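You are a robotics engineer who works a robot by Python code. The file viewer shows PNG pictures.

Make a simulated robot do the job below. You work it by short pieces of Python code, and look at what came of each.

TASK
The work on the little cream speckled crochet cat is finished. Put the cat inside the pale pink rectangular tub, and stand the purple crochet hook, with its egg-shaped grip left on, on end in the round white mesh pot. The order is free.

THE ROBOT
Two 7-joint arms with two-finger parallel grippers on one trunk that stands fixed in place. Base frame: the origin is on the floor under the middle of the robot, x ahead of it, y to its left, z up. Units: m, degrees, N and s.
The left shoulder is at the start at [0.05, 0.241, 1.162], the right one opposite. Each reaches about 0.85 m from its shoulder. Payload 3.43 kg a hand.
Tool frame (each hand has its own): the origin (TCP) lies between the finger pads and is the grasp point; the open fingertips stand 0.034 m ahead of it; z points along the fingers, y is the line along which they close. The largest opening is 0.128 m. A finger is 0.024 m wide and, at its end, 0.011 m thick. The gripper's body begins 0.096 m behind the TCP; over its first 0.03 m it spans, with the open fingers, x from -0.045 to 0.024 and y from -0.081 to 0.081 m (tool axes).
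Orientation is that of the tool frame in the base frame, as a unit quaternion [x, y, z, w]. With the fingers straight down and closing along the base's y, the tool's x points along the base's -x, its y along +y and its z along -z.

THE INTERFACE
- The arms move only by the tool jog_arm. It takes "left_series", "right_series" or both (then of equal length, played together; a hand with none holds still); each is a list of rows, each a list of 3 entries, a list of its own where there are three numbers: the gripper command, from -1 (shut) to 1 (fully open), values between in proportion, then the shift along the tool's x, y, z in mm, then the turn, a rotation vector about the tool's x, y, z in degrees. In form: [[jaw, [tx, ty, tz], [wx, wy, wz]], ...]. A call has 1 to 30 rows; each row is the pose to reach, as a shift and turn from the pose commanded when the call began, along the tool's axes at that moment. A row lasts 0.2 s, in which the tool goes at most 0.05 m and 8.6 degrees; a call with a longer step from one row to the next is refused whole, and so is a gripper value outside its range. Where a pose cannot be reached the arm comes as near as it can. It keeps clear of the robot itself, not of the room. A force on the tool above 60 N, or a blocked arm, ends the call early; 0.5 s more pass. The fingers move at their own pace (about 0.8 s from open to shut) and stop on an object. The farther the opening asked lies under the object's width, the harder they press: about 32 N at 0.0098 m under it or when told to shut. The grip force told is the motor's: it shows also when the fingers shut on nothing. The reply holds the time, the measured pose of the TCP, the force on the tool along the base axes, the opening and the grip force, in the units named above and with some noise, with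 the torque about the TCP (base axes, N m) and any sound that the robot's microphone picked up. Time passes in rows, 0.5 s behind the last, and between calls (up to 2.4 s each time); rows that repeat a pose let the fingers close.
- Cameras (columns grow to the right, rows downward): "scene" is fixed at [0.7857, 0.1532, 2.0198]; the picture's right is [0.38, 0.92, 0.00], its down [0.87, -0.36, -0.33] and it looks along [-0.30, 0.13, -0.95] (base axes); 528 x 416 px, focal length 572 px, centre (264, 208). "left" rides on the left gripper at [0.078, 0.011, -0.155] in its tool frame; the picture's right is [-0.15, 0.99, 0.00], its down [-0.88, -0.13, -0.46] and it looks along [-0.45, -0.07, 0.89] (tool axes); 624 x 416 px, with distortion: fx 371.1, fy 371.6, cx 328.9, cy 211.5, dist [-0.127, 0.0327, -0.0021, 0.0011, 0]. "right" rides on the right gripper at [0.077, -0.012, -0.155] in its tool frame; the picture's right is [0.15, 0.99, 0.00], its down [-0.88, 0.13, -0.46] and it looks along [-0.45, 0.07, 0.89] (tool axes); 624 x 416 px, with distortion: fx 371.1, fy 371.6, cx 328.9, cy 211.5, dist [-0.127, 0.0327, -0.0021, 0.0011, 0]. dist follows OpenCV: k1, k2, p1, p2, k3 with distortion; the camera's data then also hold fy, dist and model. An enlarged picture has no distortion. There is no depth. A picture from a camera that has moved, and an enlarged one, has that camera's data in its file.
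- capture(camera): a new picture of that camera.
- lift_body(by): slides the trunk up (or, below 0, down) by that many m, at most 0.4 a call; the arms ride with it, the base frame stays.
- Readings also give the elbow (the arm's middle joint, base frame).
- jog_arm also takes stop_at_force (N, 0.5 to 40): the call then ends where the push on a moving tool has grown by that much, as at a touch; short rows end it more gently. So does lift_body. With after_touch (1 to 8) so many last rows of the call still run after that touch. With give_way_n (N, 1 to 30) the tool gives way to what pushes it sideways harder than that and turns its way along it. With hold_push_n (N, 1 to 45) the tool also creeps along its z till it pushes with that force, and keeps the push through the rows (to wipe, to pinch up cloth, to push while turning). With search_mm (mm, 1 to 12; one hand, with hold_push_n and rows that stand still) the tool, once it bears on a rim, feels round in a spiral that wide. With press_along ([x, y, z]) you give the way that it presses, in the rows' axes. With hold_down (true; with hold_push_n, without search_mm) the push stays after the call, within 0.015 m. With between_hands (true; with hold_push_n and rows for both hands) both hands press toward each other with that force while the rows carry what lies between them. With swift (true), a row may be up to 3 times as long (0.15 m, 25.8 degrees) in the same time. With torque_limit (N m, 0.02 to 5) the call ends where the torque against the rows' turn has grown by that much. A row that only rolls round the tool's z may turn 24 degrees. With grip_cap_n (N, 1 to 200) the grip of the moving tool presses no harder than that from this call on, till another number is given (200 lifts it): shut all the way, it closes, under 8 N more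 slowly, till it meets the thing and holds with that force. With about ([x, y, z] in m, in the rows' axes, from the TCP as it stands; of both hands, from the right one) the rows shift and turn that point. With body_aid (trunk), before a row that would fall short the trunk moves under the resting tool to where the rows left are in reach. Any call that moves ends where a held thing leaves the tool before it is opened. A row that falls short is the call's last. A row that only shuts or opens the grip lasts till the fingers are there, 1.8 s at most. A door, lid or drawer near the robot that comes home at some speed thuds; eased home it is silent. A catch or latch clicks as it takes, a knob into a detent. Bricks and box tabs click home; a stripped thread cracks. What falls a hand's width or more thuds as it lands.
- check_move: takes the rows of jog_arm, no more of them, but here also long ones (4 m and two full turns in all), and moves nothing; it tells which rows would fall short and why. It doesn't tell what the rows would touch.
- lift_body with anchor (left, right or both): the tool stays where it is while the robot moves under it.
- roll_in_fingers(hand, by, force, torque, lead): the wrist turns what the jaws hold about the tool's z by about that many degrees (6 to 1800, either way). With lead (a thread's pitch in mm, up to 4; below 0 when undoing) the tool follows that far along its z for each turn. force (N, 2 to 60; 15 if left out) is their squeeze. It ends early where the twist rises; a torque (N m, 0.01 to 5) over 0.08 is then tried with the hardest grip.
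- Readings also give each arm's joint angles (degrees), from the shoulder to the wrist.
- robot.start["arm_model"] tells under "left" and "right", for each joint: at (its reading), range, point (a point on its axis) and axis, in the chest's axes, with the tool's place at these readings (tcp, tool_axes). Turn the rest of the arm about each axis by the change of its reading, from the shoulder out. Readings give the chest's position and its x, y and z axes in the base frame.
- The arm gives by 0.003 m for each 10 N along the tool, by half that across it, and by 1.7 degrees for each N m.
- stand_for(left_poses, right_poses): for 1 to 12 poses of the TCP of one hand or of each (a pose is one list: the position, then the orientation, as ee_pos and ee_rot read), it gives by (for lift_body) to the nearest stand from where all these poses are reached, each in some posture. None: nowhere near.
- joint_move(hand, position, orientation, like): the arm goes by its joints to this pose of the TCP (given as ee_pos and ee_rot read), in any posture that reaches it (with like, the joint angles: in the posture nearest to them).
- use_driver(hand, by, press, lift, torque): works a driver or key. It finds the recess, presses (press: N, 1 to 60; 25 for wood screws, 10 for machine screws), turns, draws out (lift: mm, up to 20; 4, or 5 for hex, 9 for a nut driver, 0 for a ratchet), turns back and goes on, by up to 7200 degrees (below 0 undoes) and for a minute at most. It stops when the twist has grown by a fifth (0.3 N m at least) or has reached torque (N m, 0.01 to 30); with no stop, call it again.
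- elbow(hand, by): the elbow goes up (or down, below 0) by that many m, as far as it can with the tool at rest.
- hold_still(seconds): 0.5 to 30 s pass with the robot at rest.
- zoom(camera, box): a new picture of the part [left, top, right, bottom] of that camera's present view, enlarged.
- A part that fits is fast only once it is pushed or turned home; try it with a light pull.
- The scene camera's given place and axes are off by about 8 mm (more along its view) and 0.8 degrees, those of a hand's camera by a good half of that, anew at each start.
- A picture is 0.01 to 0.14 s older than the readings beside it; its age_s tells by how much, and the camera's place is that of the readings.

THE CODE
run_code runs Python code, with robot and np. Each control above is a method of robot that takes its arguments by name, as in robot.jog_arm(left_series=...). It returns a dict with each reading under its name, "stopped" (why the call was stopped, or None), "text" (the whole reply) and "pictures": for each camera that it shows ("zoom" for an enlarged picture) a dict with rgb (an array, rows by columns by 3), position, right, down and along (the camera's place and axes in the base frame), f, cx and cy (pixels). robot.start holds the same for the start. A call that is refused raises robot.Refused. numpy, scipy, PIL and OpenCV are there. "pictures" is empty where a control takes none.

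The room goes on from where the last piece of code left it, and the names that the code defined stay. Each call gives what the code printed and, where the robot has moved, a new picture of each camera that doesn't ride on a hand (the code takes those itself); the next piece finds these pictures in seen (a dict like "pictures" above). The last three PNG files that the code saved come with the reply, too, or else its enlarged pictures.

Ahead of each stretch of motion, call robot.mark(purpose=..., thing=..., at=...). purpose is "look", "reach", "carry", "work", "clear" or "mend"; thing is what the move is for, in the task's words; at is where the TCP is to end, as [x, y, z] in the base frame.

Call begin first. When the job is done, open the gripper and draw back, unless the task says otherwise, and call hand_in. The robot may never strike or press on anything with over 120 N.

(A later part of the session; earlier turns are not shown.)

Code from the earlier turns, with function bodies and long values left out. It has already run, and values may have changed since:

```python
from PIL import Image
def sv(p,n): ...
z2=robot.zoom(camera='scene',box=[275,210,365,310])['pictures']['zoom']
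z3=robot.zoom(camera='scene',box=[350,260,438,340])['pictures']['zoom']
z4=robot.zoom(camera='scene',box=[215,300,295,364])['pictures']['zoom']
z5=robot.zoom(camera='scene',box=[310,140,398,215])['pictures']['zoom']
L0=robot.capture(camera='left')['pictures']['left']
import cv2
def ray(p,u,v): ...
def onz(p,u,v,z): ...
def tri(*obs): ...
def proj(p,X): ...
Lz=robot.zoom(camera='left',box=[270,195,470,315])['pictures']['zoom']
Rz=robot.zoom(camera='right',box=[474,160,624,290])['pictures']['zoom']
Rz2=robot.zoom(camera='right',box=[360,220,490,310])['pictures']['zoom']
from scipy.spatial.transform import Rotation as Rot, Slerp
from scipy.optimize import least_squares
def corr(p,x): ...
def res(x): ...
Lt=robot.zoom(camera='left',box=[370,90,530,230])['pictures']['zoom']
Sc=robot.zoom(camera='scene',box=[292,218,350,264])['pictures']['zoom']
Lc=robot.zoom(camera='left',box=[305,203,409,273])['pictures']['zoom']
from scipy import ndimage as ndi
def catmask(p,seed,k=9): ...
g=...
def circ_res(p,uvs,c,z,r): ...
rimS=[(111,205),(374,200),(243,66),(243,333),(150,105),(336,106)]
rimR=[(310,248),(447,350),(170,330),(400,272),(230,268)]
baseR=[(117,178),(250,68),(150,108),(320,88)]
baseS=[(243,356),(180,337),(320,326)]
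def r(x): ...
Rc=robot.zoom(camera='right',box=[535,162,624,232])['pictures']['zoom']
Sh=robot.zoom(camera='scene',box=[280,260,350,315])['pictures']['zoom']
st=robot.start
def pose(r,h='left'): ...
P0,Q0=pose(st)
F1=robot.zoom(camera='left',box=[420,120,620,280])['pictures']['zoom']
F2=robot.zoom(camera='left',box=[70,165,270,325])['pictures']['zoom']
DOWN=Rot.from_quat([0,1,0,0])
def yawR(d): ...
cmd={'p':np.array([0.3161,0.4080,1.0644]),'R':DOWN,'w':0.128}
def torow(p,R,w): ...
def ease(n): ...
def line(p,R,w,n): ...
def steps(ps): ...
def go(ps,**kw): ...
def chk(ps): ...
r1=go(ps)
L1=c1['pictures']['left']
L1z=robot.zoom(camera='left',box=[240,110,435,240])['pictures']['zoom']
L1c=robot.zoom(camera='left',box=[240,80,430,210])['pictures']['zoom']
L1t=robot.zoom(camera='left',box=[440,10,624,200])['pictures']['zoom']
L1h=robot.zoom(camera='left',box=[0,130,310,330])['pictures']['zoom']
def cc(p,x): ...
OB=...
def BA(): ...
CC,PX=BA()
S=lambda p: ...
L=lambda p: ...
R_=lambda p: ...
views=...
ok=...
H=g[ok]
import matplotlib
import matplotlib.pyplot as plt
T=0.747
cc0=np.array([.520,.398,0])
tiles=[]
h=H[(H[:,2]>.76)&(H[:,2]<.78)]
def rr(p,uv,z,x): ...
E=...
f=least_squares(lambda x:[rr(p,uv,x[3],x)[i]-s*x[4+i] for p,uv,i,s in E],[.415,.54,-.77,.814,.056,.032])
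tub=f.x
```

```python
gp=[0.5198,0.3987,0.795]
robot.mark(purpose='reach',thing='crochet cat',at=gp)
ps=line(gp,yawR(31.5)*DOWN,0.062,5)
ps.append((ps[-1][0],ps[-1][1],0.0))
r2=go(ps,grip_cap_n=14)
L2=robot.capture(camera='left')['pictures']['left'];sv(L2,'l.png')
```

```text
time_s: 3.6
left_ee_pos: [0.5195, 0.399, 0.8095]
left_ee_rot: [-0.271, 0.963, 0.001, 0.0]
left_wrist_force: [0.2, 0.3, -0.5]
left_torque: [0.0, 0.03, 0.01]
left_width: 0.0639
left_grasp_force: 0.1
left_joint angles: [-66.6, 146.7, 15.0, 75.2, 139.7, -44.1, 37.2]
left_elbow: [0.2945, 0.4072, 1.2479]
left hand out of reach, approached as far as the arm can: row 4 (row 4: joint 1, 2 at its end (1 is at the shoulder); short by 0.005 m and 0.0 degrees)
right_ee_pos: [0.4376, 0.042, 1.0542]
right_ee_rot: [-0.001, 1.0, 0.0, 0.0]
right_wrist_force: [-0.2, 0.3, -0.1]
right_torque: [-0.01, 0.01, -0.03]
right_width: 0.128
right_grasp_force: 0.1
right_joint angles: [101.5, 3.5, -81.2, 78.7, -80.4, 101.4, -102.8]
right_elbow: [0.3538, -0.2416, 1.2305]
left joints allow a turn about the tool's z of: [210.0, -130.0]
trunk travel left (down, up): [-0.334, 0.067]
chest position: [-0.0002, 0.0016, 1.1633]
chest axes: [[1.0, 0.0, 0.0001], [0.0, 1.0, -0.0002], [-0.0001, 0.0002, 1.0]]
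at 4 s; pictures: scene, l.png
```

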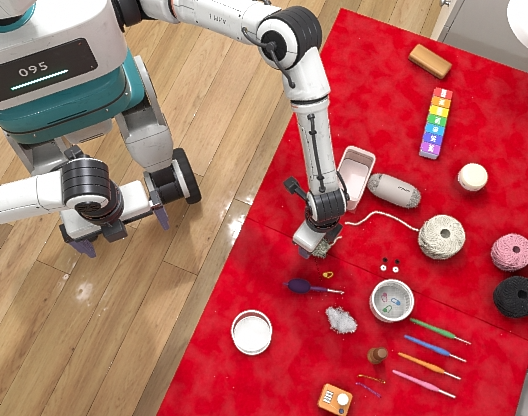

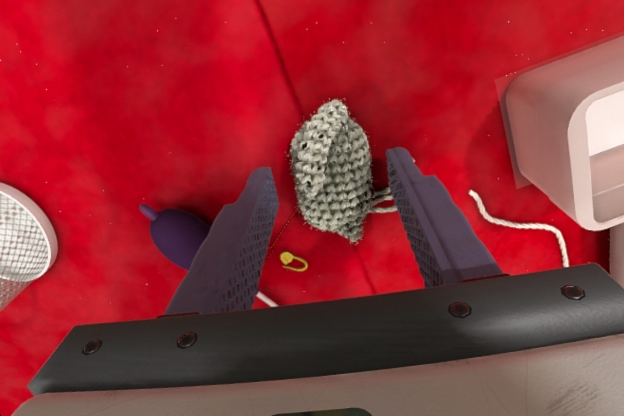

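```python
print(r2['stopped'],cmd)
AM=st['arm_model']['left'];q_at=np.array(AM['at']);lim=np.array(AM['range']);AP=np.array(AM['point']);AX=np.array(AM['axis'])
def fk(q,cz=1.163):
    R=np.eye(3);t=np.zeros(3);J=[]
    for i in range(7):
        J.append(R@AP[i]+t)
        Ri=Rot.from_rotvec(AX[i]*np.radians(q[i]-q_at[i])).as_matrix();t=t+R@(AP[i]-Ri@AP[i]);R=R@Ri
    o=np.array([0,0,cz])
    return R@np.array(AM['tcp'])+t+o,Rot.from_matrix(R@np.array(AM['tool_axes']).T),np.array(J)+o
qn=np.array(r2['left_joint angles']);p_,Rq,J=fk(qn);print(p_,Rq.as_quat(),J[3])
def ik(p,R,q0,cz,ez=None,wl=0.0):
    def r(q):
        a,b,J=fk(q,cz);e=np.r_[(a-p)*1000,(R.inv()*b).as_rotvec(degrees=True)*3,(q-q0)*.01]
        if ez is not None:e=np.r_[e,(J[3][2]-ez)*100]
        return e
    f=least_squares(r,np.clip(q0,lim[:,0]+.01,lim[:,1]-.01),bounds=(lim[:,0],lim[:,1]));return f.x,np.linalg.norm(f.fun[:6]),fk(f.x,cz)[2]
for cz in(1.163,1.12,1.08,1.04):
    q=qn
    for de in(.1,.07,.04,0,-.04,-.08):
        q,e,J=ik(np.array(gp),yawR(31.5)*DOWN,q,cz,cz+de);print(cz,de,np.round(q),round(e,1),J[3])
```

```text
None {'p': array([0.5198, 0.3987, 0.795 ]), 'R': Rotation.from_matrix(array([[-0.8526, -0.5225,  0.    ],
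                            [-0.5225,  0.8526,  0.    ],
                            [-0.    ,  0.    , -1.    ]])), 'w': 0.0}
[0.5183 0.3988 0.8086] [-0.2702  0.9628  0.0012  0.0008] [0.298  0.407  1.2493]
1.163 0.1 [-66. 147.  12.  78. 141. -39.  37.] 9.3 [0.2976 0.4064 1.2518]
1.163 0.07 [-66. 147.  12.  78. 141. -39.  37.] 9.3 [0.2976 0.4064 1.2518]
1.163 0.04 [-66. 147.  12.  78. 141. -39.  37.] 9.3 [0.2976 0.4064 1.2518]
1.163 0 [-66. 147.  12.  78. 141. -39.  37.] 9.3 [0.2976 0.4064 1.2518]
1.163 -0.04 [-66. 147.  12.  78. 141. -39.  37.] 9.3 [0.2976 0.4064 1.2518]
1.163 -0.08 [-66. 147.  12.  78. 141. -39.  37.] 9.3 [0.2976 0.4064 1.2518]
1.12 0.1 [-63. 145.  17.  77. 137. -48.  39.] 0.0 [0.2867 0.4156 1.2201]
1.12 0.07 [-66. 139.  28.  77. 124. -53.  45.] 0.1 [0.2749 0.4396 1.2007]
1.12 0.04 [-66. 138.  28.  77. 124. -53.  45.] 0.3 [0.2745 0.4401 1.2005]
1.12 0 [-66. 138.  28.  77. 124. -53.  45.] 0.6 [0.2739 0.4409 1.2003]
1.12 -0.04 [-66. 138.  28.  77. 124. -53.  45.] 0.9 [0.2733 0.4416 1.2001]
1.12 -0.08 [-66. 138.  28.  77. 123. -53.  45.] 1.2 [0.2728 0.4424 1.1999]
1.08 0.1 [-60. 137.  28.  78. 124. -58.  45.] 0.0 [0.2628 0.444  1.1802]
1.08 0.07 [-66. 132.  40.  78. 114. -64.  49.] 0.0 [0.2533 0.4641 1.1538]
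1.08 0.04 [-66. 132.  41.  79. 114. -64.  49.] 0.2 [0.253  0.4644 1.1537]
1.08 0 [-66. 131.  41.  79. 114. -64.  49.] 0.5 [0.2525 0.4649 1.1535]
1.08 -0.04 [-66. 131.  41.  79. 113. -64.  49.] 0.7 [0.2521 0.4653 1.1533]
1.08 -0.08 [-66. 131.  41.  79. 113. -64.  49.] 1.0 [0.2517 0.4658 1.1532]
1.04 0.1 [-59. 133.  36.  79. 118. -67.  48.] 0.0 [0.2465 0.4598 1.1402]
1.04 0.07 [-66. 128.  50.  79. 109. -73.  51.] 0.0 [0.2405 0.4761 1.1107]
1.04 0.04 [-66. 128.  50.  79. 109. -73.  51.] 0.2 [0.2402 0.4764 1.1106]
1.04 0 [-66. 128.  50.  79. 109. -73.  51.] 0.4 [0.2398 0.4767 1.1105]
1.04 -0.04 [-66. 128.  50.  79. 109. -73.  51.] 0.7 [0.2394 0.4771 1.1103]
1.04 -0.08 [-66. 128.  50.  80. 109. -73.  51.] 0.9 [0.2391 0.4774 1.1102]
at 4 s; pictures: none, as the robot has not moved
```

```python
print(robot.check_move(left_series=[[0,[0,0,0],[0,0,0]]])['text'])
robot.mark(purpose='reach',thing='crochet cat',at=gp)
r3=robot.lift_body(by=-0.0145)
print(r3['left_ee_pos'],r3['chest position'],r3['stopped'])
cmd['p'],cmd['R']=pose(r3);cmd['R']=yawR(31.5)*DOWN
if abs(cmd['p'][2]-0.795)<0.003:
    r4=go([(cmd['p'],cmd['R'],0.0)],grip_cap_n=14)
L2=robot.capture(camera='left')['pictures']['left'];sv(L2,'l.png')
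```

```text
every row is in reach
[0.5181, 0.3988, 0.7938] [-0.0004, -0.0002, 1.1495] None
time_s: 6.8
left_ee_pos: [0.5179, 0.3991, 0.7945]
left_ee_rot: [-0.271, 0.963, 0.002, 0.0]
left_wrist_force: [-0.4, 0.8, 0.4]
left_mean force: [0.12, -0.05, 0.23]
left_torque: [-0.02, 0.04, 0.02]
left_width: 0.0326
left_grasp_force: 9.6
left_joint angles: [-66.7, 146.7, 15.2, 75.2, 139.5, -44.2, 37.4]
left_elbow: [0.2976, 0.4086, 1.2352]
right_ee_pos: [0.4387, 0.04, 1.0391]
right_ee_rot: [0.0, 1.0, 0.0, 0.0]
right_wrist_force: [-0.5, 0.2, 0.1]
right_mean force: [0.01, 0.2, -0.11]
right_torque: [0.0, -0.01, -0.01]
right_width: 0.128
right_grasp_force: 0.1
right_joint angles: [101.4, 3.5, -81.2, 78.8, -80.5, 101.4, -102.8]
right_elbow: [0.3541, -0.2419, 1.2151]
left joints allow a turn about the tool's z of: [210.0, -130.0]
trunk travel left (down, up): [-0.319, 0.082]
chest position: [-0.0003, -0.0002, 1.1494]
chest axes: [[1.0, 0.0, 0.0], [0.0, 1.0, 0.0], [0.0, 0.0, 1.0]]
at 7 s; pictures: scene, l.png
```

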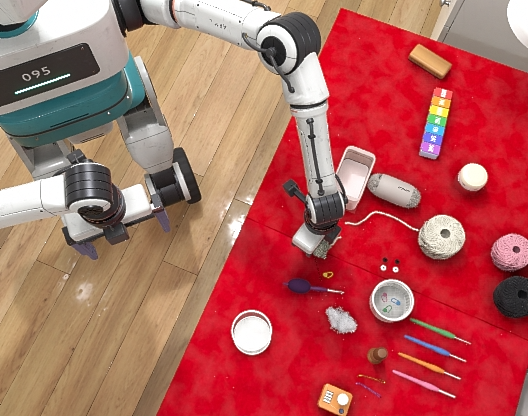

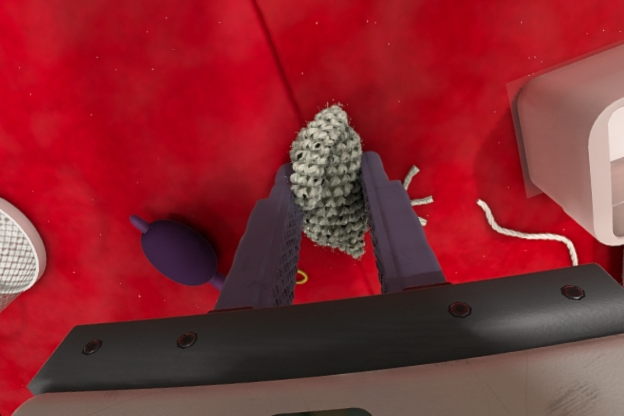

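```python
def bez(ctrl,R,w,n,rs=(0,1),ws=(0,1)):
    C=np.array([cmd['p']]+[np.array(c,float) for c in ctrl]);from math import comb
    t=np.linspace(0,1,400);m=len(C)-1
    B=sum(comb(m,i)*((1-t)**(m-i)*t**i)[:,None]*C[i] for i in range(m+1))
    s=np.r_[0,np.cumsum(np.linalg.norm(np.diff(B,axis=0),axis=1))];s/=s[-1]
    sl=Slerp([0,1],Rot.concatenate([cmd['R'],R]));out=[]
    for e in ease(n):
        a=np.clip((e-rs[0])/(rs[1]-rs[0]),0,1);b=np.clip((e-ws[0])/(ws[1]-ws[0]),0,1)
        out.append((np.array([np.interp(e,s,B[:,k]) for k in range(3)]),sl(a),cmd['w']+(w-cmd['w'])*b))
    return out
Rt=yawR(-44.6)*DOWN
tp=np.array([tub[0],tub[1],0.89])
ps=bez([cmd['p']+[0,0,.12],[0.47,0.465,0.93],tp],Rt,0.0,14,rs=(.1,1))
r=chk(ps)
if 'every row is in reach' in r['text'] and steps(ps)[1]<8.6:
    robot.mark(purpose='carry',thing='crochet cat',at=[tub[0],tub[1],0.82])
    r5=go(ps)
    L3=robot.capture(camera='left')['pictures']['left'];sv(L3,'l.png')
    L3z=robot.zoom(camera='left',box=[190,60,490,290])['pictures']['zoom'];sv(L3z,'z1.png')
```

```text
(np.float64(0.022626630329428084), np.float64(7.5689116226200746))
every row is in reach
time_s: 9.9
left_ee_pos: [0.4161, 0.5395, 0.8886]
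left_ee_rot: [0.38, 0.925, 0.001, 0.001]
left_wrist_force: [-0.1, 0.1, 0.2]
left_torque: [0.01, -0.02, 0.01]
left_width: 0.0316
left_grasp_force: 11.3
left_joint angles: [-38.2, 108.9, 18.6, 86.4, 106.9, -70.6, -42.0]
left_elbow: [0.1306, 0.5309, 1.2209]
right_ee_pos: [0.4388, 0.04, 1.0391]
right_ee_rot: [0.0, 1.0, 0.0, 0.0]
right_wrist_force: [-1.2, 0.0, -0.3]
right_torque: [0.01, 0.01, -0.04]
right_width: 0.128
right_grasp_force: 0.0
right_joint angles: [101.4, 3.5, -81.1, 78.8, -80.4, 101.4, -102.8]
right_elbow: [0.3541, -0.2419, 1.2151]
left joints allow a turn about the tool's z of: [130.0, -240.0]
trunk travel left (down, up): [-0.319, 0.082]
chest position: [-0.0006, 0.0001, 1.1473]
chest axes: [[1.0, 0.0, 0.0], [0.0, 1.0, -0.0001], [0.0, 0.0001, 1.0]]
at 11 s; pictures: scene, l.png, z1.png
```

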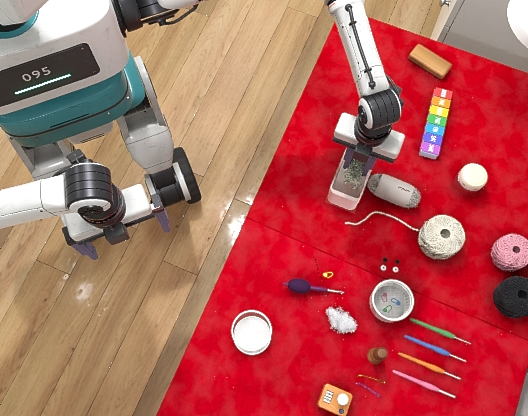

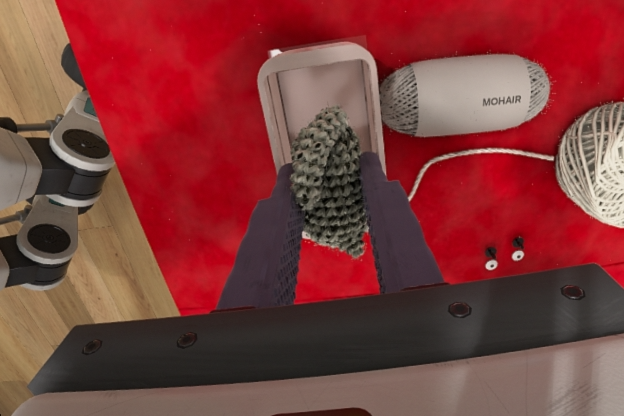

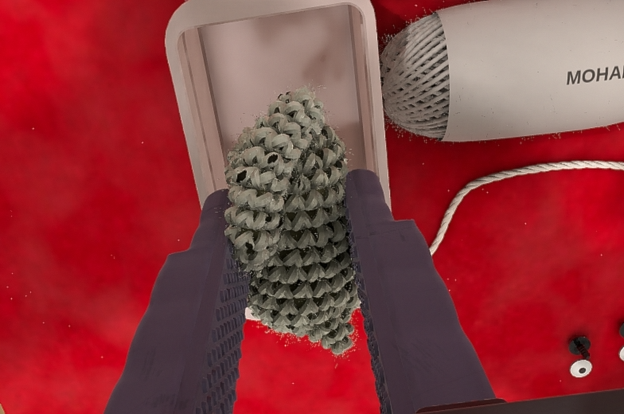

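```python
Sz=robot.zoom(camera='scene',box=[310,140,398,215])['pictures']['zoom'];sv(Sz,'z2.png')
zz=robot.zoom(camera='left',box=[230,30,410,180]);L3t=zz['pictures']['zoom'];sv(L3t,'z1.png')
print([k for k in zz])
def toolpose(p):
    # tool pose belonging to a left picture
    B0=np.stack([L0['right'],L0['down'],L0['along']],1);B=np.stack([p['right'],p['down'],p['along']],1)
    R=Rot.from_matrix(B@B0.T)*Q0
    return p['position']-R.apply(Q0.inv().apply(L0['position']-P0)),R
print(toolpose(L3z)[0],Q0.inv().apply(L0['position']-P0))
for p_,r_ in((L1,r1),(L2,r4),(L3,r5)):
    a,b=pose(r_);print(b.inv().apply(p_['position']-a),b.inv().apply(p_['along']))
def ontool(p,u,v,i,val,PR):
    o,d=ray(L(p),u,v);o=PR[1].inv().apply(o-PR[0]);d=PR[1].inv().apply(d);return o+d*(val-o[i])/d[i]
for uv in[(350,172),(378,176),(394,220),(414,221),(432,258),(462,330),(482,395),(226,190),(205,203),(200,225),(190,249),(169,255),(150,300),(108,410)]:
    print(uv,ontool(L3z,*uv,0,.010,pose(r5)))
```

```text
['stopped', 'text', '2.64 times; it has an f, cx and cy of its own', 'pictures']
[0.416  0.5384 0.8899] [ 0.0779  0.0138 -0.1546]
[ 0.0771  0.0123 -0.156 ] [-0.4488 -0.066   0.8912]
[ 0.0778  0.0111 -0.1557] [-0.4503 -0.068   0.8903]
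[ 0.0769  0.0128 -0.1562] [-0.4484 -0.0667  0.8914]
(350, 172) [0.01   0.0185 0.0345]
(378, 176) [0.01   0.0264 0.0271]
(394, 220) [ 0.01    0.0263 -0.0073]
(414, 221) [ 0.01    0.031  -0.0097]
(432, 258) [ 0.01    0.0313 -0.031 ]
(462, 330) [ 0.01    0.0309 -0.0607]
(482, 395) [ 0.01    0.0296 -0.0792]
(226, 190) [ 0.01   -0.0211  0.0345]
(205, 203) [ 0.01   -0.0268  0.0254]
(200, 225) [ 0.01   -0.0262  0.008 ]
(190, 249) [ 0.01   -0.0269 -0.0076]
(169, 255) [ 0.01   -0.0321 -0.0096]
(150, 300) [ 0.01   -0.0326 -0.0329]
(108, 410) [ 0.01   -0.0324 -0.0713]
at 12 s; pictures: z2.png, z1.png
```

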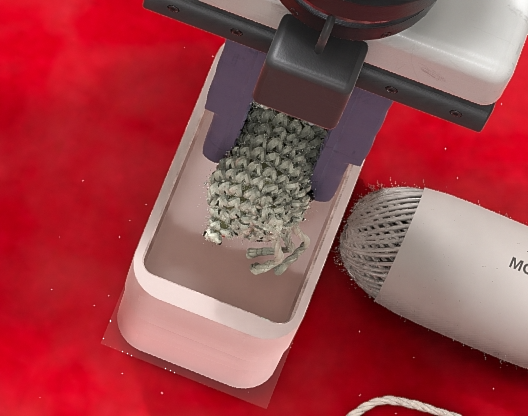

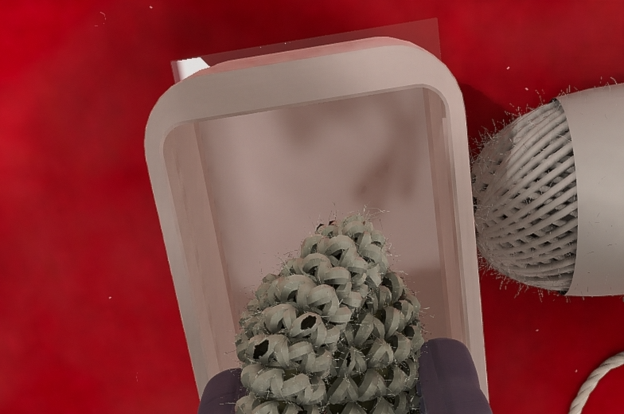

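```python
PR=pose(r5)
zr=PR[0][2]-tub[3]
for n,uv,z in[('rimL',(164,150),zr),('rimL',(205,375),zr),('rimR',(447,115),zr),('rimR',(470,345),zr),('oL',(145,150),zr),('oR',(466,115),zr),('oL',(197,395),zr),('oR',(487,385),zr),('end',(300,105),zr),('flL',(200,150),zr+.063),('flR',(428,130),zr+.063),('base',(171,61),PR[0][2]-T),('base',(437,18),PR[0][2]-T)]:
    print(n,ontool(L3t,*uv,2,z,PR))
# ledge and floor from two views
for nm,E2 in dict(ledge=[(S(z5),(250,66),0,-1),(S(z5),(340,96),0,-1),(L(L1t),(330,337),1,1),(L(L1t),(560,253),1,1)],floor=[(S(z5),(340,190),1,1),(L(L1t),(320,287),1,1),(L(L1t),(480,225),1,1)]).items():
    for z in ([.79,.795,.80,.805] if nm=='ledge' else [.748,.752,.756,.76]):
        print(nm,z,[round(rr(p,uv,z,tub)[i],4) for p,uv,i,s in E2])
```

```text
rimL [ 0.0506 -0.0334  0.074 ]
rimL [-0.0036 -0.0356  0.074 ]
rimR [0.0484 0.0307 0.074 ]
rimR [-0.0058  0.0311  0.074 ]
oL [ 0.0512 -0.0377  0.074 ]
oR [0.0477 0.0349 0.074 ]
oL [-0.0086 -0.0387  0.074 ]
oR [-0.017   0.0344  0.074 ]
end [ 0.0553 -0.0014  0.074 ]
flL [ 0.042  -0.0348  0.137 ]
flR [0.0375 0.0307 0.137 ]
base [ 0.066  -0.0384  0.1416]
base [0.0656 0.0366 0.1416]
ledge 0.79 [np.float64(-0.06), np.float64(-0.0616), np.float64(0.0333), np.float64(0.0328)]
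ledge 0.795 [np.float64(-0.0575), np.float64(-0.0592), np.float64(0.0304), np.float64(0.0299)]
ledge 0.8 [np.float64(-0.0551), np.float64(-0.0567), np.float64(0.0275), np.float64(0.027)]
ledge 0.805 [np.float64(-0.0527), np.float64(-0.0543), np.float64(0.0247), np.float64(0.0241)]
floor 0.748 [np.float64(0.0342), np.float64(0.035), np.float64(0.0339)]
floor 0.752 [np.float64(0.034), np.float64(0.033), np.float64(0.032)]
floor 0.756 [np.float64(0.0339), np.float64(0.031), np.float64(0.03)]
floor 0.76 [np.float64(0.0337), np.float64(0.029), np.float64(0.028)]
at 12 s; pictures: none, as the robot has not moved
```

```python
tp2=cmd['p']+Rt.apply([0.002,-0.0016,0]);tp2[2]=0.8125
ps=line(tp2,Rt,0.0,7);ps+=[(tp2,Rt,0.041)]
r=chk(ps)
if 'every row is in reach' in r['text']:
    robot.mark(purpose='carry',thing='crochet cat',at=list(map(float,tp2)))
    r6=go(ps)
    L4z=robot.zoom(camera='left',box=[190,60,490,290])['pictures']['zoom'];sv(L4z,'z1.png')
    Sz=robot.zoom(camera='scene',box=[310,140,398,215])['pictures']['zoom'];sv(Sz,'z2.png')
```

```text
(np.float64(0.013638094904917674), np.float64(6.3611093629270335e-15))
every row is in reach
time_s: 14.5
left_ee_pos: [0.4132, 0.5392, 0.8127]
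left_ee_rot: [0.378, 0.926, 0.001, 0.001]
left_wrist_force: [0.4, 0.5, 0.4]
left_torque: [-0.04, -0.01, 0.01]
left_width: 0.0415
left_grasp_force: 0.0
left_joint angles: [-53.2, 111.0, 20.1, 84.0, 108.8, -57.5, -42.8]
left_elbow: [0.1563, 0.5259, 1.2044]
right_ee_pos: [0.4388, 0.04, 1.0391]
right_ee_rot: [0.0, 1.0, 0.0, 0.0]
right_wrist_force: [0.0, -0.6, 0.2]
right_torque: [-0.02, 0.01, 0.0]
right_width: 0.128
right_grasp_force: 0.0
right_joint angles: [101.4, 3.5, -81.1, 78.7, -80.4, 101.4, -102.8]
right_elbow: [0.3541, -0.2419, 1.2151]
left joints allow a turn about the tool's z of: [130.0, -240.0]
trunk travel left (down, up): [-0.319, 0.082]
chest position: [-0.0006, 0.0001, 1.1473]
chest axes: [[1.0, 0.0, 0.0], [0.0, 1.0, 0.0], [0.0, 0.0, 1.0]]
at 15 s; pictures: scene, z1.png, z2.png
```

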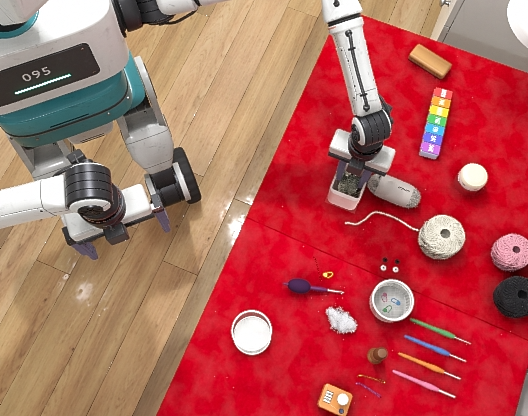

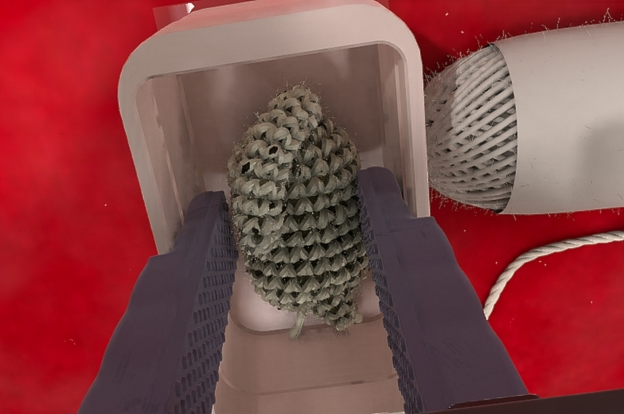

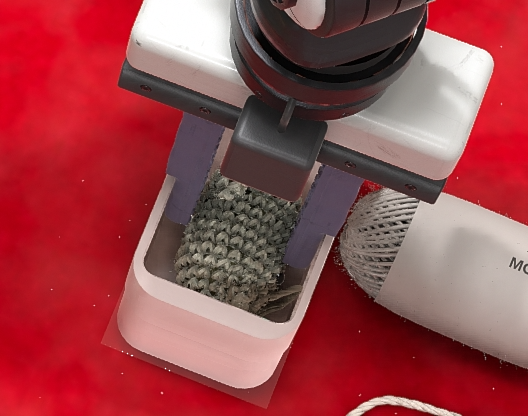

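```python
butt,tip=PX['butt'],PX['tip'];hv=(tip-butt)/np.linalg.norm(tip-butt);hy=np.degrees(np.arctan2(hv[1],hv[0]));print(hv,hy)
def r(x):
    return np.r_[circ_res(S(z4),rimS,x[:2],x[2],x[3]),circ_res(R_(Rz2),rimR,x[:2],x[2],x[3]),circ_res(R_(Rz2),baseR,x[:2],x[5],x[4]),circ_res(S(z4),baseS,x[:2],x[5],x[4]),circ_res(L(L1h),[(68,295),(30,218),(35,350)],x[:2],x[2],x[3]),circ_res(L(L1h),[(220,170),(95,63),(180,97)],x[:2],x[5],x[4])]
f=least_squares(r,[.65,.19,.84,.04,.04,T]);pot=f.x;print(pot,np.abs(f.fun).max())
E_=lambda a,d:Rot.from_euler(a,d,degrees=True)
qn=np.array(r6['left_joint angles'])
G=butt+hv*0.089;print('G',G)
for phi,psi in((0,0),(0,8),(4,4),(8,6),(8,8),(12,9)):
    Rg=yawR(hy)*DOWN*E_('y',phi)*E_('x',psi);pg=G-Rg.apply([0,0,.028])
    for cz in(1.10,1.05,1.0,.95):
        q,e,J=ik(pg,Rg,np.array([100,30,-100,30,100,-80,70.]),cz)
        q2,e2,J2=ik(pg,Rg,np.array([-60,140,20,50,120,-70,70.]),cz)
        print(phi,psi,cz,np.round(q),round(e,1),'|',np.round(q2),round(e2,1))
```

```text
[ 0.4791  0.8663 -0.141 ] 61.05461577312332
[0.6602 0.1946 0.842  0.0407 0.0411 0.7504] 0.003587270012555585
G [0.6262 0.3749 0.7574]
0 0 1.1 [  86.   29. -103.   33.  101.  -79.   64.] 0.0 | [-66. 147.  24.  68. 135. -45.  70.] 45.8
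0 0 1.05 [  91.   30. -103.   36.  101.  -84.   66.] 0.0 | [-66. 147.  31.  62. 133. -57.  69.] 30.5
0 0 1.0 [  96.   31. -103.   36.  101.  -89.   66.] 0.0 | [-66. 147.  39.  55. 129. -68.  69.] 20.8
0 0 0.95 [ 101.   29. -102.   33.  101.  -94.   65.] 0.0 | [-66. 147.  48.  50. 123. -79.  68.] 16.0
0 8 1.1 [  87.   39. -102.   50.  100.  -70.   70.] 0.0 | [-66. 147.  21.  68. 142. -40.  64.] 28.8
0 8 1.05 [  92.   41. -102.   52.  101.  -75.   71.] 0.0 | [-66. 147.  28.  61. 140. -53.  64.] 12.2
0 8 1.0 [  97.   41. -102.   52.  101.  -80.   72.] 0.0 | [-66. 147.  36.  54. 135. -65.  64.] 1.8
0 8 0.95 [ 102.   40. -101.   50.  102.  -86.   71.] 0.0 | [-63. 147.  40.  50. 133. -73.  64.] 0.0
4 4 1.1 [  85.   31. -100.   33.  104.  -78.   61.] 0.0 | [-66. 147.  21.  66. 145. -44.  62.] 41.7
4 4 1.05 [  90.   33. -100.   37.  104.  -82.   63.] 0.0 | [-66. 147.  28.  59. 142. -56.  62.] 26.1
4 4 1.0 [  95.   34. -100.   37.  104.  -87.   64.] 0.0 | [-66. 147.  35.  52. 138. -68.  63.] 16.2
4 4 0.95 [ 100.   32. -100.   34.  104.  -93.   63.] 0.0 | [-66. 147.  44.  46. 132. -78.  63.] 11.3
8 6 1.1 [ 83.  30. -97.  26. 107. -80.  56.] 0.0 | [-66. 147.  19.  65. 154. -44.  56.] 43.1
8 6 1.05 [ 89.  33. -98.  31. 107. -84.  59.] 0.0 | [-66. 147.  25.  57. 151. -56.  57.] 27.4
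8 6 1.0 [ 94.  33. -98.  32. 106. -89.  60.] 0.0 | [-66. 147.  32.  50. 146. -67.  58.] 17.4
8 6 0.95 [ 99.  31. -97.  29. 106. -94.  59.] 0.0 | [-66. 147.  41.  44. 139. -78.  59.] 12.3
8 8 1.1 [ 84.  34. -97.  33. 107. -77.  58.] 0.0 | [-66. 147.  18.  65. 156. -43.  54.] 39.3
8 8 1.05 [ 89.  36. -98.  36. 107. -81.  61.] 0.0 | [-66. 147.  23.  57. 153. -55.  55.] 23.2
8 8 1.0 [ 94.  36. -98.  37. 107. -86.  62.] 0.0 | [-66. 147.  31.  50. 148. -67.  57.] 13.0
8 8 0.95 [ 99.  35. -97.  34. 107. -92.  62.] 0.0 | [-66. 147.  40.  43. 141. -77.  58.] 7.8
12 9 1.1 [ 82.  29. -94.  21. 110. -81.  51.] 0.0 | [-66. 147.  16.  64. 164. -44.  49.] 43.6
12 9 1.05 [ 87.  33. -95.  27. 109. -85.  55.] 0.0 | [-66. 147.  21.  56. 160. -56.  51.] 27.6
12 9 1.0 [ 93.  33. -95.  28. 109. -89.  57.] 0.0 | [-66. 147.  27.  48. 155. -67.  53.] 17.3
12 9 0.95 [ 97.  32. -95.  25. 109. -95.  56.] 0.0 | [-66. 147.  36.  41. 149. -78.  55.] 11.9
at 15 s; pictures: none, as the robot has not moved
```

```python
cz=1.1473
up=cmd['p'].copy();up[2]=0.92
qa,e,J=ik(up,Rt,np.array([-30,108,18,86,106,-75,-42.]),cz,1.225);print(qa,e)
Rg=yawR(hy)*DOWN*E_('y',8)*E_('x',6);pg=G-Rg.apply([0,0,.028])
qb,e,J=ik(pg+[0,0,.10],Rg,np.array([100,30,-100,30,100,-80,70.]),cz);print(qb,e)
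for s in np.linspace(0,1,11):
    p_,R1,J=fk(qa+(qb-qa)*s,cz);print(round(s,1),p_,R1.apply([0,0,1]),J[3])
print(robot.stand_for(left_poses=[list(map(float,np.r_[pg,Rg.as_quat()]))])['text'])
print(robot.check_move(left_series=[torow(up,Rt,.041),torow(pg+[0,0,.1],Rg,.03)])['text'])
```

```text
[-32.0487 108.4166  17.4942  86.7793 106.9365 -75.5875 -42.1444] 0.00014612917154225948
[ 89.1459  32.7643 -97.6754  31.436  106.5516 -84.0793  58.9795] 0.0010369988570346348
0.0 [0.4137 0.54   0.92  ] [ 0.  0. -1.] [0.1212 0.5334 1.225 ]
0.1 [0.3857 0.5871 0.9023] [ 0.0322 -0.0705 -0.997 ] [0.0893 0.5452 1.1973]
0.2 [0.3644 0.6067 0.8673] [ 0.0584 -0.1648 -0.9846] [0.0719 0.5507 1.1603]
0.3 [0.358  0.6004 0.8237] [ 0.0743 -0.2694 -0.9601] [0.0713 0.5498 1.1198]
0.4 [0.3692 0.5732 0.7821] [ 0.0738 -0.369  -0.9265] [0.0875 0.5426 1.0822]
0.5 [0.396  0.5322 0.7513] [ 0.0534 -0.4474 -0.8927] [0.1185 0.5292 1.0534]
0.6 [0.434  0.4861 0.7369] [ 0.0166 -0.4903 -0.8714] [0.1601 0.5103 1.0381]
0.7 [0.4787 0.4429 0.7417] [-0.0242 -0.487  -0.8731] [0.2071 0.4864 1.0393]
0.8 [0.527  0.4089 0.7666] [-0.0494 -0.4316 -0.9007] [0.2534 0.4582 1.0579]
0.9 [0.577  0.3878 0.8133] [-0.0382 -0.3244 -0.9452] [0.2931 0.4266 1.0926]
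1.0 [0.6255 0.3797 0.885 ] [ 0.0245 -0.1717 -0.9848] [0.3213 0.3923 1.1405]
by: None
left hand would fall short: row 2 (row 2: joint 1, 2 at its end (1 is at the shoulder); short by 0.063 m and 24.0 degrees; another posture of the arm reaches the last pose; with body_aid the robot looks for a place from which the rows are in reach)
at 15 s; pictures: scene
```

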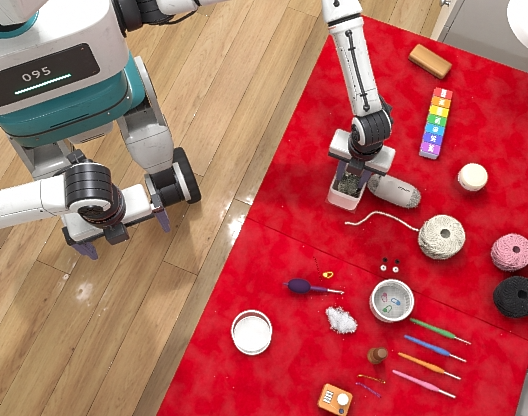

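```python
def eggmask(p,seed,k):
    a=np.asarray(p['rgb']).astype(float);m=(a[...,2]>0.85*a[...,0])&(a[...,1]<0.78*a[...,2])
    m=ndi.binary_fill_holes(m);m=cv2.morphologyEx(m.astype('uint8'),cv2.MORPH_OPEN,cv2.getStructuringElement(cv2.MORPH_ELLIPSE,(k,k)))
    l,n=ndi.label(m);m=l==l[seed[1],seed[0]];c=max(cv2.findContours(m.astype('uint8'),0,1)[0],key=len);return cv2.fitEllipse(c)
e1=eggmask(Sh,(145,197),45);e2=eggmask(Lz,(116,301),29);print(e1,e2)
egg,e=tri((S(Sh),*e1[0]),(L(Lz),*e2[0]),(L(L2),179,253));print(egg,e,(tip-egg)@hv,(egg-butt)@hv)
for phi,psi in((10,8),(15,5),(15,10),(20,0),(20,6),(20,12),(25,6),(25,10),(30,0),(30,6),(30,10),(40,6)):
    Rg=yawR(hy)*DOWN*E_('y',-phi)*E_('x',psi);pg=egg-Rg.apply([0,0,.025]);o=[]
    for cz in(1.08,1.04,1.0,.96):
        q2,e2,J2=ik(pg,Rg,np.array([-55,140,20,50,120,-70,70.]),cz,cz+.09)
        o.append(f'{cz}:{np.round(q2[:2])} {e2:.0f}')
    print(phi,psi,*o,np.round(q2))
```

```text
((145.10801696777344, 195.7645263671875), (108.82451629638672, 174.19308471679688), 99.11195373535156) ((115.97624969482422, 305.86712646484375), (52.5911750793457, 96.63591766357422), 98.37368774414062)
[0.601  0.3292 0.766 ] [0.0005, 0.0014, 0.0017] 0.10293250239937217 0.03614842546359539
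10 8 1.08:[-66. 147.] 3 1.04:[-66. 143.] 0 1.0:[-66. 140.] 0 0.96:[-66. 138.] 0 [-66. 138.  61.  76. 100. -75.  91.]
15 5 1.08:[-66. 147.] 11 1.04:[-66. 146.] 0 1.0:[-66. 143.] 0 0.96:[-66. 141.] 0 [-66. 141.  61.  77.  96. -78.  95.]
15 10 1.08:[-66. 146.] 0 1.04:[-66. 141.] 0 1.0:[-65. 138.] 0 0.96:[-65. 137.] 0 [-65. 137.  61.  83.  93. -73.  97.]
20 0 1.08:[-66. 147.] 25 1.04:[-66. 147.] 13 1.0:[-66. 147.] 5 0.96:[-66. 147.] 0 [-66. 147.  58.  74.  94. -81.  98.]
20 6 1.08:[-66. 147.] 10 1.04:[-66. 146.] 0 1.0:[-66. 143.] 0 0.96:[-66. 141.] 0 [-66. 141.  61.  82.  89. -77. 100.]
20 12 1.08:[-66. 145.] 0 1.04:[-65. 140.] 0 1.0:[-65. 137.] 0 0.96:[-65. 135.] 0 [-65. 135.  61.  88.  86. -72. 102.]
25 6 1.08:[-66. 147.] 14 1.04:[-66. 147.] 1 1.0:[-66. 144.] 0 0.96:[-66. 141.] 0 [-66. 141.  61.  85.  84. -78. 105.]
25 10 1.08:[-66. 147.] 5 1.04:[-66. 143.] 0 1.0:[-66. 140.] 0 0.96:[-66. 138.] 0 [-66. 138.  61.  90.  81. -75. 106.]
30 0 1.08:[-66. 147.] 33 1.04:[-66. 147.] 20 1.0:[-66. 147.] 10 0.96:[-66. 147.] 3 [-66. 147.  58.  82.  83. -83. 107.]
30 6 1.08:[-66. 147.] 19 1.04:[-66. 147.] 5 1.0:[-66. 145.] 0 0.96:[-66. 142.] 0 [-66. 142.  60.  88.  79. -80. 109.]
30 10 1.08:[-66. 147.] 10 1.04:[-66. 145.] 0 1.0:[-66. 141.] 0 0.96:[-66. 139.] 0 [-66. 139.  61.  93.  75. -77. 111.]
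40 6 1.08:[-66. 147.] 32 1.04:[-66. 147.] 18 1.0:[-66. 147.] 6 0.96:[-66. 146.] 0 [-66. 146.  56.  93.  70. -82. 118.]
at 15 s; pictures: none, as the robot has not moved
```

```python
egg[2]=0.7645
Rg=yawR(hy)*DOWN*E_('y',-15)*E_('x',6);pg=egg-Rg.apply([0,0,.0255])
ht=Rg.inv().apply(hv);print(ht,pg)
def placeR(al,lam,ht=ht):
    # hook direction down, tip trailing toward the hand by lam; fingers heading al
    f=yawR(al).apply([1,0,0]);d=-np.cos(np.radians(lam))*np.array([0,0,1.])-np.sin(np.radians(lam))*f
    def fr(a,b):
        b=b-a*(a@b);b/=np.linalg.norm(b);return np.stack([a,b,np.cross(a,b)],1)
    return Rot.from_matrix(fr(d,f)@fr(ht,np.array([0,0,1.])).T)
cz=0.99
qg,e,J=ik(pg,Rg,np.array([-60,140,50,75,100,-70,95.]),cz,cz+.09);print(qg,e)
for al in(-90,-75,-60,-45,-30):
    Rp=placeR(al,14);print('al',al,np.degrees((Rg.inv()*Rp).magnitude()),Rp.apply([0,0,1]))
    ef=np.array([pot[0],pot[1],.85]);sl=Slerp([0,1],Rot.concatenate([Rg,Rp]));q=qg
    for s,ee in[(0,egg+[0,0,.05]),(.3,egg+[0,0,.15]),(.65,(egg+ef)/2*[1,1,0]+[0,0,.97]),(1,ef+[0,0,.115]),(1,ef+[0,0,.05]),(1,ef)]:
        q,e,J=ik(ee-sl(s).apply([0,0,.0255]),sl(s),q,cz);print('   ',s,np.round(q),round(e,1),J[5])
```

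```text
[-0.9198  0.041   0.3902] [0.5955 0.3248 0.789 ]
[-66.     141.5109  55.0809  78.744   96.5933 -70.9096  96.5366] 0.009924135603859944
al -90 71.52696588907459 [ 0.     -0.799  -0.6014]
    0 [-62. 142.  57.  77.  99. -76.  94.] 0.0 [0.5445 0.2836 1.0657]
    0.3 [-61. 144.  68.  50. 117. -93.  81.] 0.0 [0.5747 0.3663 1.172 ]
    0.65 [-66. 147.  78.  37. 131. -95.  88.] 24.8 [0.5854 0.3965 1.1873]
    1 [-66. 147.  61.  41. 164. -81.  94.] 37.1 [0.5985 0.3939 1.1276]
    1 [-66. 146.  54.  48. 164. -73.  92.] 43.7 [0.5988 0.3772 1.0861]
    1 [-66. 145.  49.  56. 164. -65.  90.] 53.1 [0.59   0.3689 1.0469]
al -75 77.05837278326892 [ 0.2068 -0.7717 -0.6014]
    0 [-62. 142.  57.  77.  99. -76.  94.] 0.0 [0.5445 0.2836 1.0657]
    0.3 [-60. 142.  67.  55. 117. -90.  87.] 0.0 [0.5635 0.3664 1.1706]
    0.65 [-66. 147.  80.  37. 129. -94.  97.] 6.9 [0.5843 0.3932 1.1908]
    1 [-66. 147.  61.  41. 164. -77. 104.] 5.5 [0.5984 0.3926 1.1253]
    1 [-66. 142.  55.  55. 164. -64. 101.] 16.6 [0.5855 0.3837 1.0696]
    1 [-66. 140.  50.  62. 164. -56. 100.] 27.6 [0.5742 0.3742 1.0299]
al -60 84.57801428007816 [ 0.3995 -0.6919 -0.6014]
    0 [-62. 142.  57.  77.  99. -76.  94.] 0.0 [0.5445 0.2836 1.0657]
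    0.3 [-58. 139.  66.  60. 116. -87.  93.] 0.0 [0.552  0.3648 1.1689]
    0.65 [-62. 142.  73.  49. 131. -85. 108.] 0.0 [0.5653 0.3849 1.1914]
    1 [-66. 135.  72.  63. 144. -60. 126.] 0.0 [0.5557 0.3755 1.1223]
    1 [-66. 135.  60.  68. 154. -50. 117.] 0.0 [0.5557 0.3755 1.0573]
    1 [-66. 136.  51.  70. 164. -44. 108.] 2.1 [0.5538 0.3736 1.0092]
al -45 93.5960923611103 [ 0.5649 -0.5649 -0.6014]
    0 [-62. 142.  57.  77.  99. -76.  94.] 0.0 [0.5445 0.2836 1.0657]
    0.3 [-57. 137.  65.  65. 115. -84. 100.] 0.0 [0.5405 0.3612 1.1669]
    0.65 [-57. 137.  70.  63. 127. -75. 123.] 0.0 [0.5367 0.3707 1.1885]
    1 [-60. 130.  68.  80. 128. -45. 153.] 0.0 [0.5125 0.3423 1.1223]
    1 [-66. 128.  66.  85. 126. -37. 151.] 0.0 [0.5125 0.3423 1.0573]
    1 [-66. 130.  57.  86. 133. -28. 144.] 0.0 [0.5125 0.3423 1.0073]
al -30 103.70755752246794 [ 0.6919 -0.3995 -0.6014]
    0 [-62. 142.  57.  77.  99. -76.  94.] 0.0 [0.5445 0.2836 1.0657]
    0.3 [-55. 135.  64.  70. 112. -81. 106.] 0.0 [0.529  0.3557 1.1645]
    0.65 [-53. 133.  67.  74. 120. -67. 138.] 0.0 [0.511  0.3506 1.185 ]
    1 [-36. 142.  33.  92. 135. -23. 172.] 0.0 [0.4793 0.2991 1.1223]
    1 [-40. 143.  28.  96. 134. -12. 172.] 0.0 [0.4793 0.2991 1.0573]
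    1 [-45. 145.  25.  97. 133.  -4. 172.] 0.0 [0.4793 0.2991 1.0073]
at 15 s; pictures: none, as the robot has not moved
```

```python
up=cmd['p']+[0,0,.075]
robot.mark(purpose='clear',thing='crochet cat',at=list(map(float,up)))
r7=go(line(up,Rt,0.041,4))
L5z=robot.zoom(camera='left',box=[190,20,490,250])['pictures']['zoom'];sv(L5z,'z1.png')
pre=pg+[0,0,.19]
ps=bez([up+[0,0,.07],pre+[-.09,.06,.02],pre],Rg,0.05,17)
r=chk(ps)
```

```text
time_s: 15.8
left_ee_pos: [0.4123, 0.5405, 0.8888]
left_ee_rot: [0.378, 0.926, 0.001, 0.001]
left_wrist_force: [0.1, 0.3, 0.1]
left_torque: [-0.02, 0.01, 0.0]
left_width: 0.0416
left_grasp_force: 0.1
left_joint angles: [-37.5, 107.9, 18.2, 86.9, 106.1, -70.7, -41.8]
left_elbow: [0.1253, 0.5347, 1.2155]
right_ee_pos: [0.4388, 0.04, 1.039]
right_ee_rot: [0.0, 1.0, 0.0, 0.0]
right_wrist_force: [-0.4, 0.0, -0.5]
right_torque: [0.02, 0.02, -0.03]
right_width: 0.128
right_grasp_force: 0.1
right_joint angles: [101.4, 3.5, -81.1, 78.7, -80.4, 101.4, -102.8]
right_elbow: [0.3541, -0.2419, 1.2151]
left joints allow a turn about the tool's z of: [130.0, -240.0]
trunk travel left (down, up): [-0.319, 0.082]
chest position: [-0.0006, 0.0001, 1.1473]
chest axes: [[1.0, 0.0, 0.0], [0.0, 1.0, 0.0], [0.0, 0.0, 1.0]]
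(np.float64(0.023629829265855294), np.float64(7.794732175051937))
every row is in reach
at 16 s; pictures: scene, z1.png
```

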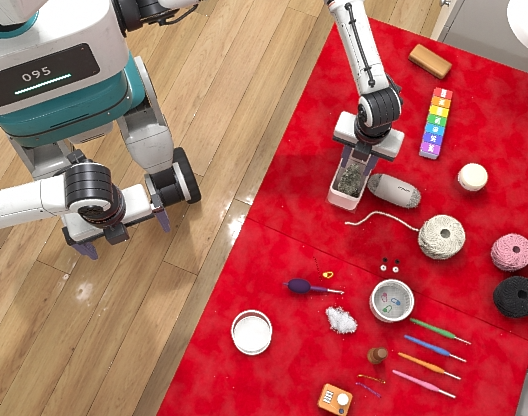

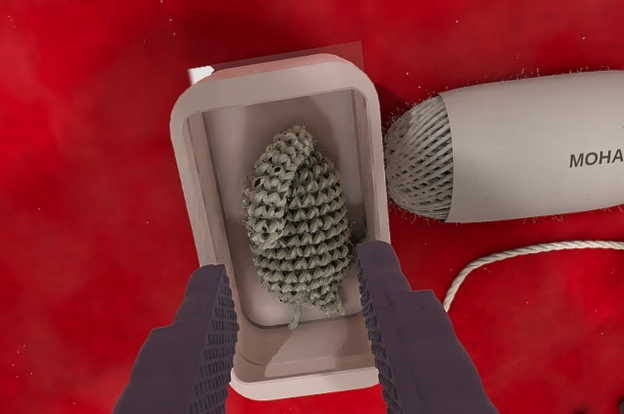

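```python
robot.mark(purpose='reach',thing='purple crochet hook',at=list(map(float,pg)))
r8=go(ps)
L6=robot.capture(camera='left')['pictures']['left'];sv(L6,'l.png')
u_,v_=proj(L(L6),egg);L6z=robot.zoom(camera='left',box=[int(u_-120),max(0,int(v_-45)),int(u_+120),max(0,int(v_-45))+160])['pictures']['zoom'];sv(L6z,'z1.png')
if np.linalg.norm(pose(r8)[0]-pre)<0.004 and not r8['stopped']:
    r9=robot.lift_body(by=-0.155);print(r9['text'])
    L7=robot.capture(camera='left')['pictures']['left'];sv(L7,'l.png')
    L7z=robot.zoom(camera='left',box=[190,70,490,300])['pictures']['zoom'];sv(L7z,'z2.png')
```

```text
time_s: 19.5
left_ee_pos: [0.5962, 0.3243, 0.9808]
left_ee_rot: [-0.497, 0.856, 0.02, 0.139]
left_wrist_force: [0.5, -0.3, 0.4]
left_torque: [-0.02, -0.03, -0.03]
left_width: 0.0501
left_grasp_force: 0.0
left_joint angles: [-56.7, 146.0, 43.7, 77.8, 107.6, -67.5, 93.2]
left_elbow: [0.2797, 0.4032, 1.2821]
right_ee_pos: [0.4389, 0.04, 1.0392]
right_ee_rot: [0.0, 1.0, 0.0, 0.0]
right_wrist_force: [-1.1, 0.2, -0.1]
right_torque: [-0.04, -0.01, 0.02]
right_width: 0.128
right_grasp_force: 0.1
right_joint angles: [101.4, 3.5, -81.1, 78.8, -80.5, 101.4, -102.8]
right_elbow: [0.3541, -0.2419, 1.2151]
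left joints allow a turn about the tool's z of: [260.0, -80.0]
trunk travel left (down, up): [-0.319, 0.082]
chest position: [-0.0004, 0.0001, 1.1477]
chest axes: [[1.0, 0.0, -0.0002], [0.0, 1.0, 0.0], [0.0002, 0.0, 1.0]]
time_s: 21.9
left_ee_pos: [0.5946, 0.3249, 0.8253]
left_ee_rot: [-0.498, 0.856, 0.021, 0.138]
left_wrist_force: [-0.1, -1.0, 0.2]
left_torque: [-0.01, -0.01, -0.01]
left_width: 0.0501
left_grasp_force: 0.0
left_joint angles: [-56.7, 145.9, 43.8, 78.0, 107.4, -67.5, 93.2]
left_elbow: [0.278, 0.4051, 1.1258]
right_ee_pos: [0.4389, 0.0408, 0.8856]
right_ee_rot: [-0.001, 1.0, 0.0, 0.0]
right_wrist_force: [0.4, -0.3, 1.0]
right_torque: [0.0, 0.01, 0.02]
right_width: 0.128
right_grasp_force: 0.0
right_joint angles: [101.4, 3.5, -81.0, 78.7, -80.6, 101.6, -102.9]
right_elbow: [0.3527, -0.2388, 1.0587]
trunk travel left (down, up): [-0.164, 0.237]
chest position: [-0.0013, 0.0006, 0.9938]
chest axes: [[1.0, 0.0, 0.0], [0.0, 1.0, 0.0], [0.0, 0.0, 1.0]]
at 22 s; pictures: scene, z1.png, l.png, z2.png
```

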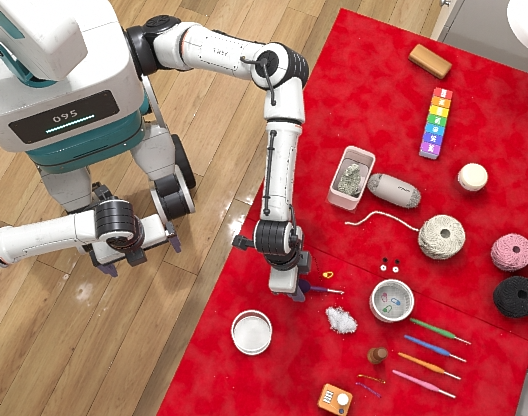

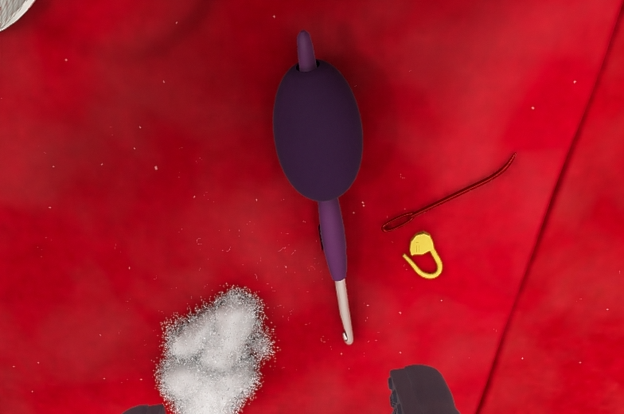

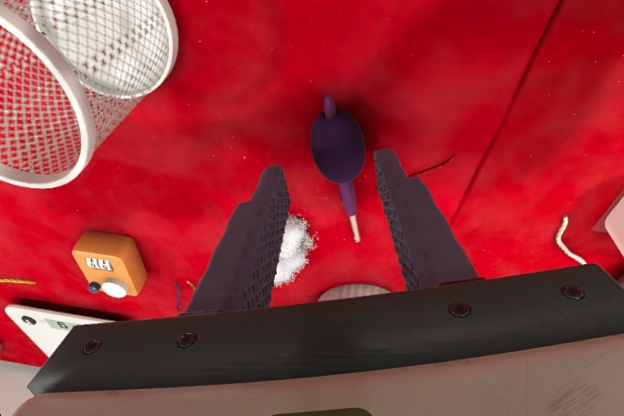

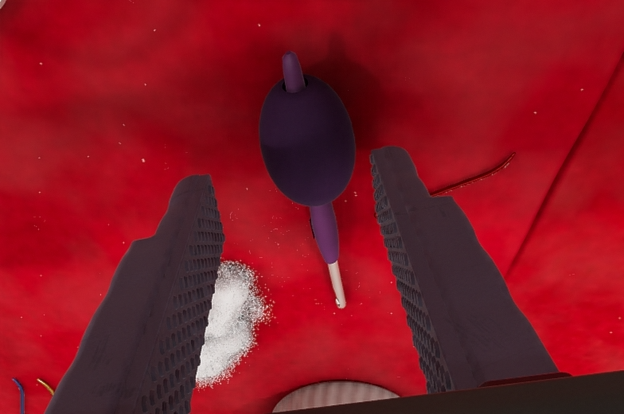

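```python
offs=[];Bs=[]
for p_,r_ in((L0,st),(L1,r1),(L2,r4),(L3,r5),(L3t,r5),(L4z,r6),(L5z,r7),(L6,r8),(L7,r9)):
    a,b=pose(r_);offs.append(b.inv().apply(p_['position']-a));Bs.append(b.inv()*Rot.from_matrix(np.stack([p_['right'],p_['down'],p_['along']],1)))
print(np.mean(offs,0),np.std(offs,0));Bm=Rot.concatenate(Bs).mean();print(Bm.as_matrix().T)
om=np.array([.0776,.0115,-.1553])
def toolpose(p):
    R=Rot.from_matrix(np.stack([p['right'],p['down'],p['along']],1))*Bm.inv()
    return p['position']-R.apply(om),R
P0,Q0=toolpose(L0)
OB['yellow'].append((1,L6z,421,243))
OB['butt']+=[(1,L6z,303,32),(1,L7z,289,54)]
OB['neck']+=[(1,L6z,340,279),(1,L7z,332,261)]
OB['tip']+=[(1,L6z,349,344),(1,L7z,342,307)]
OB['needle']=[(0,z2,237,196),(1,L6z,515,153),(1,L7z,514,152)]
OB['egg']=[(0,Sh,145,197),(1,Lz,116,301),(1,L2,179,253),(1,L6z,318,130),(1,L7z,307,140)]
CC,PX=BA()
for k in PX: print(k,PX[k])
PR=toolpose(L7z);print(PR[0],'egg in tool',PR[1].inv().apply(PX['egg']-PR[0]))
print(ontool(L7z,307,140,2,PR[1].inv().apply(PX['egg']-PR[0])[2],PR))
for uv in[(211,176),(371,152),(133,240),(451,197),(260,145),(355,135)]: print(ontool(L7z,*uv,0,.0105,PR))
o,d1=ray(L(L6z),273,130);_,d2=ray(L(L6z),364,130);print('egg dia',np.linalg.norm(d1-d2)*np.linalg.norm(PX['egg']-o))
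L7p=robot.zoom(camera='left',box=[0,0,200,200])['pictures']['zoom'];sv(L7p,'z1.png')
```

```text
[ 0.0776  0.0126 -0.1549] [0.0006 0.0007 0.0011]
[[-0.1469  0.9892  0.0004]
 [-0.8808 -0.1306 -0.4551]
 [-0.4501 -0.0672  0.8904]]
rms 0.46942584693704814 9.77041044802844e-05
[[ 0.0021  0.0012  0.0056 -0.0071  0.0087 -0.0085]
 [-0.0002  0.0018 -0.0031 -0.0032 -0.0032  0.0051]
 [ 0.0004  0.002   0.0014 -0.0015 -0.0025 -0.0009]]
yellow [0.5947 0.3978 0.7508]
wash1 [0.6295 0.527  0.7489]
yarn [0.5019 0.4918 0.7482]
t1 [0.4964 0.4457 0.7496]
t2 [0.5106 0.4647 0.749 ]
t3 [0.5279 0.469  0.7495]
sA [0.4927 0.3836 0.7954]
sB [0.4997 0.3781 0.7963]
sC [0.5151 0.3863 0.8006]
tb1 [0.4351 0.4685 0.7475]
tb2 [0.488  0.5205 0.7495]
butt [0.5804 0.2996 0.7715]
neck [0.6295 0.3878 0.7565]
tip [0.6471 0.4193 0.7509]
needle [0.5459 0.3913 0.7438]
egg [0.5978 0.3307 0.765 ]
[0.5942 0.3252 0.8243] egg in tool [0.0091 0.0057 0.0587]
[0.0103 0.0061 0.0587]
[ 0.0105 -0.0253  0.0351]
[0.0105 0.0259 0.0356]
[ 0.0105 -0.0415 -0.0064]
[ 0.0105  0.0414 -0.0076]
[ 0.0105 -0.0106  0.0603]
[0.0105 0.0226 0.0554]
egg dia 0.03388947691806145
at 22 s; pictures: z1.png
```

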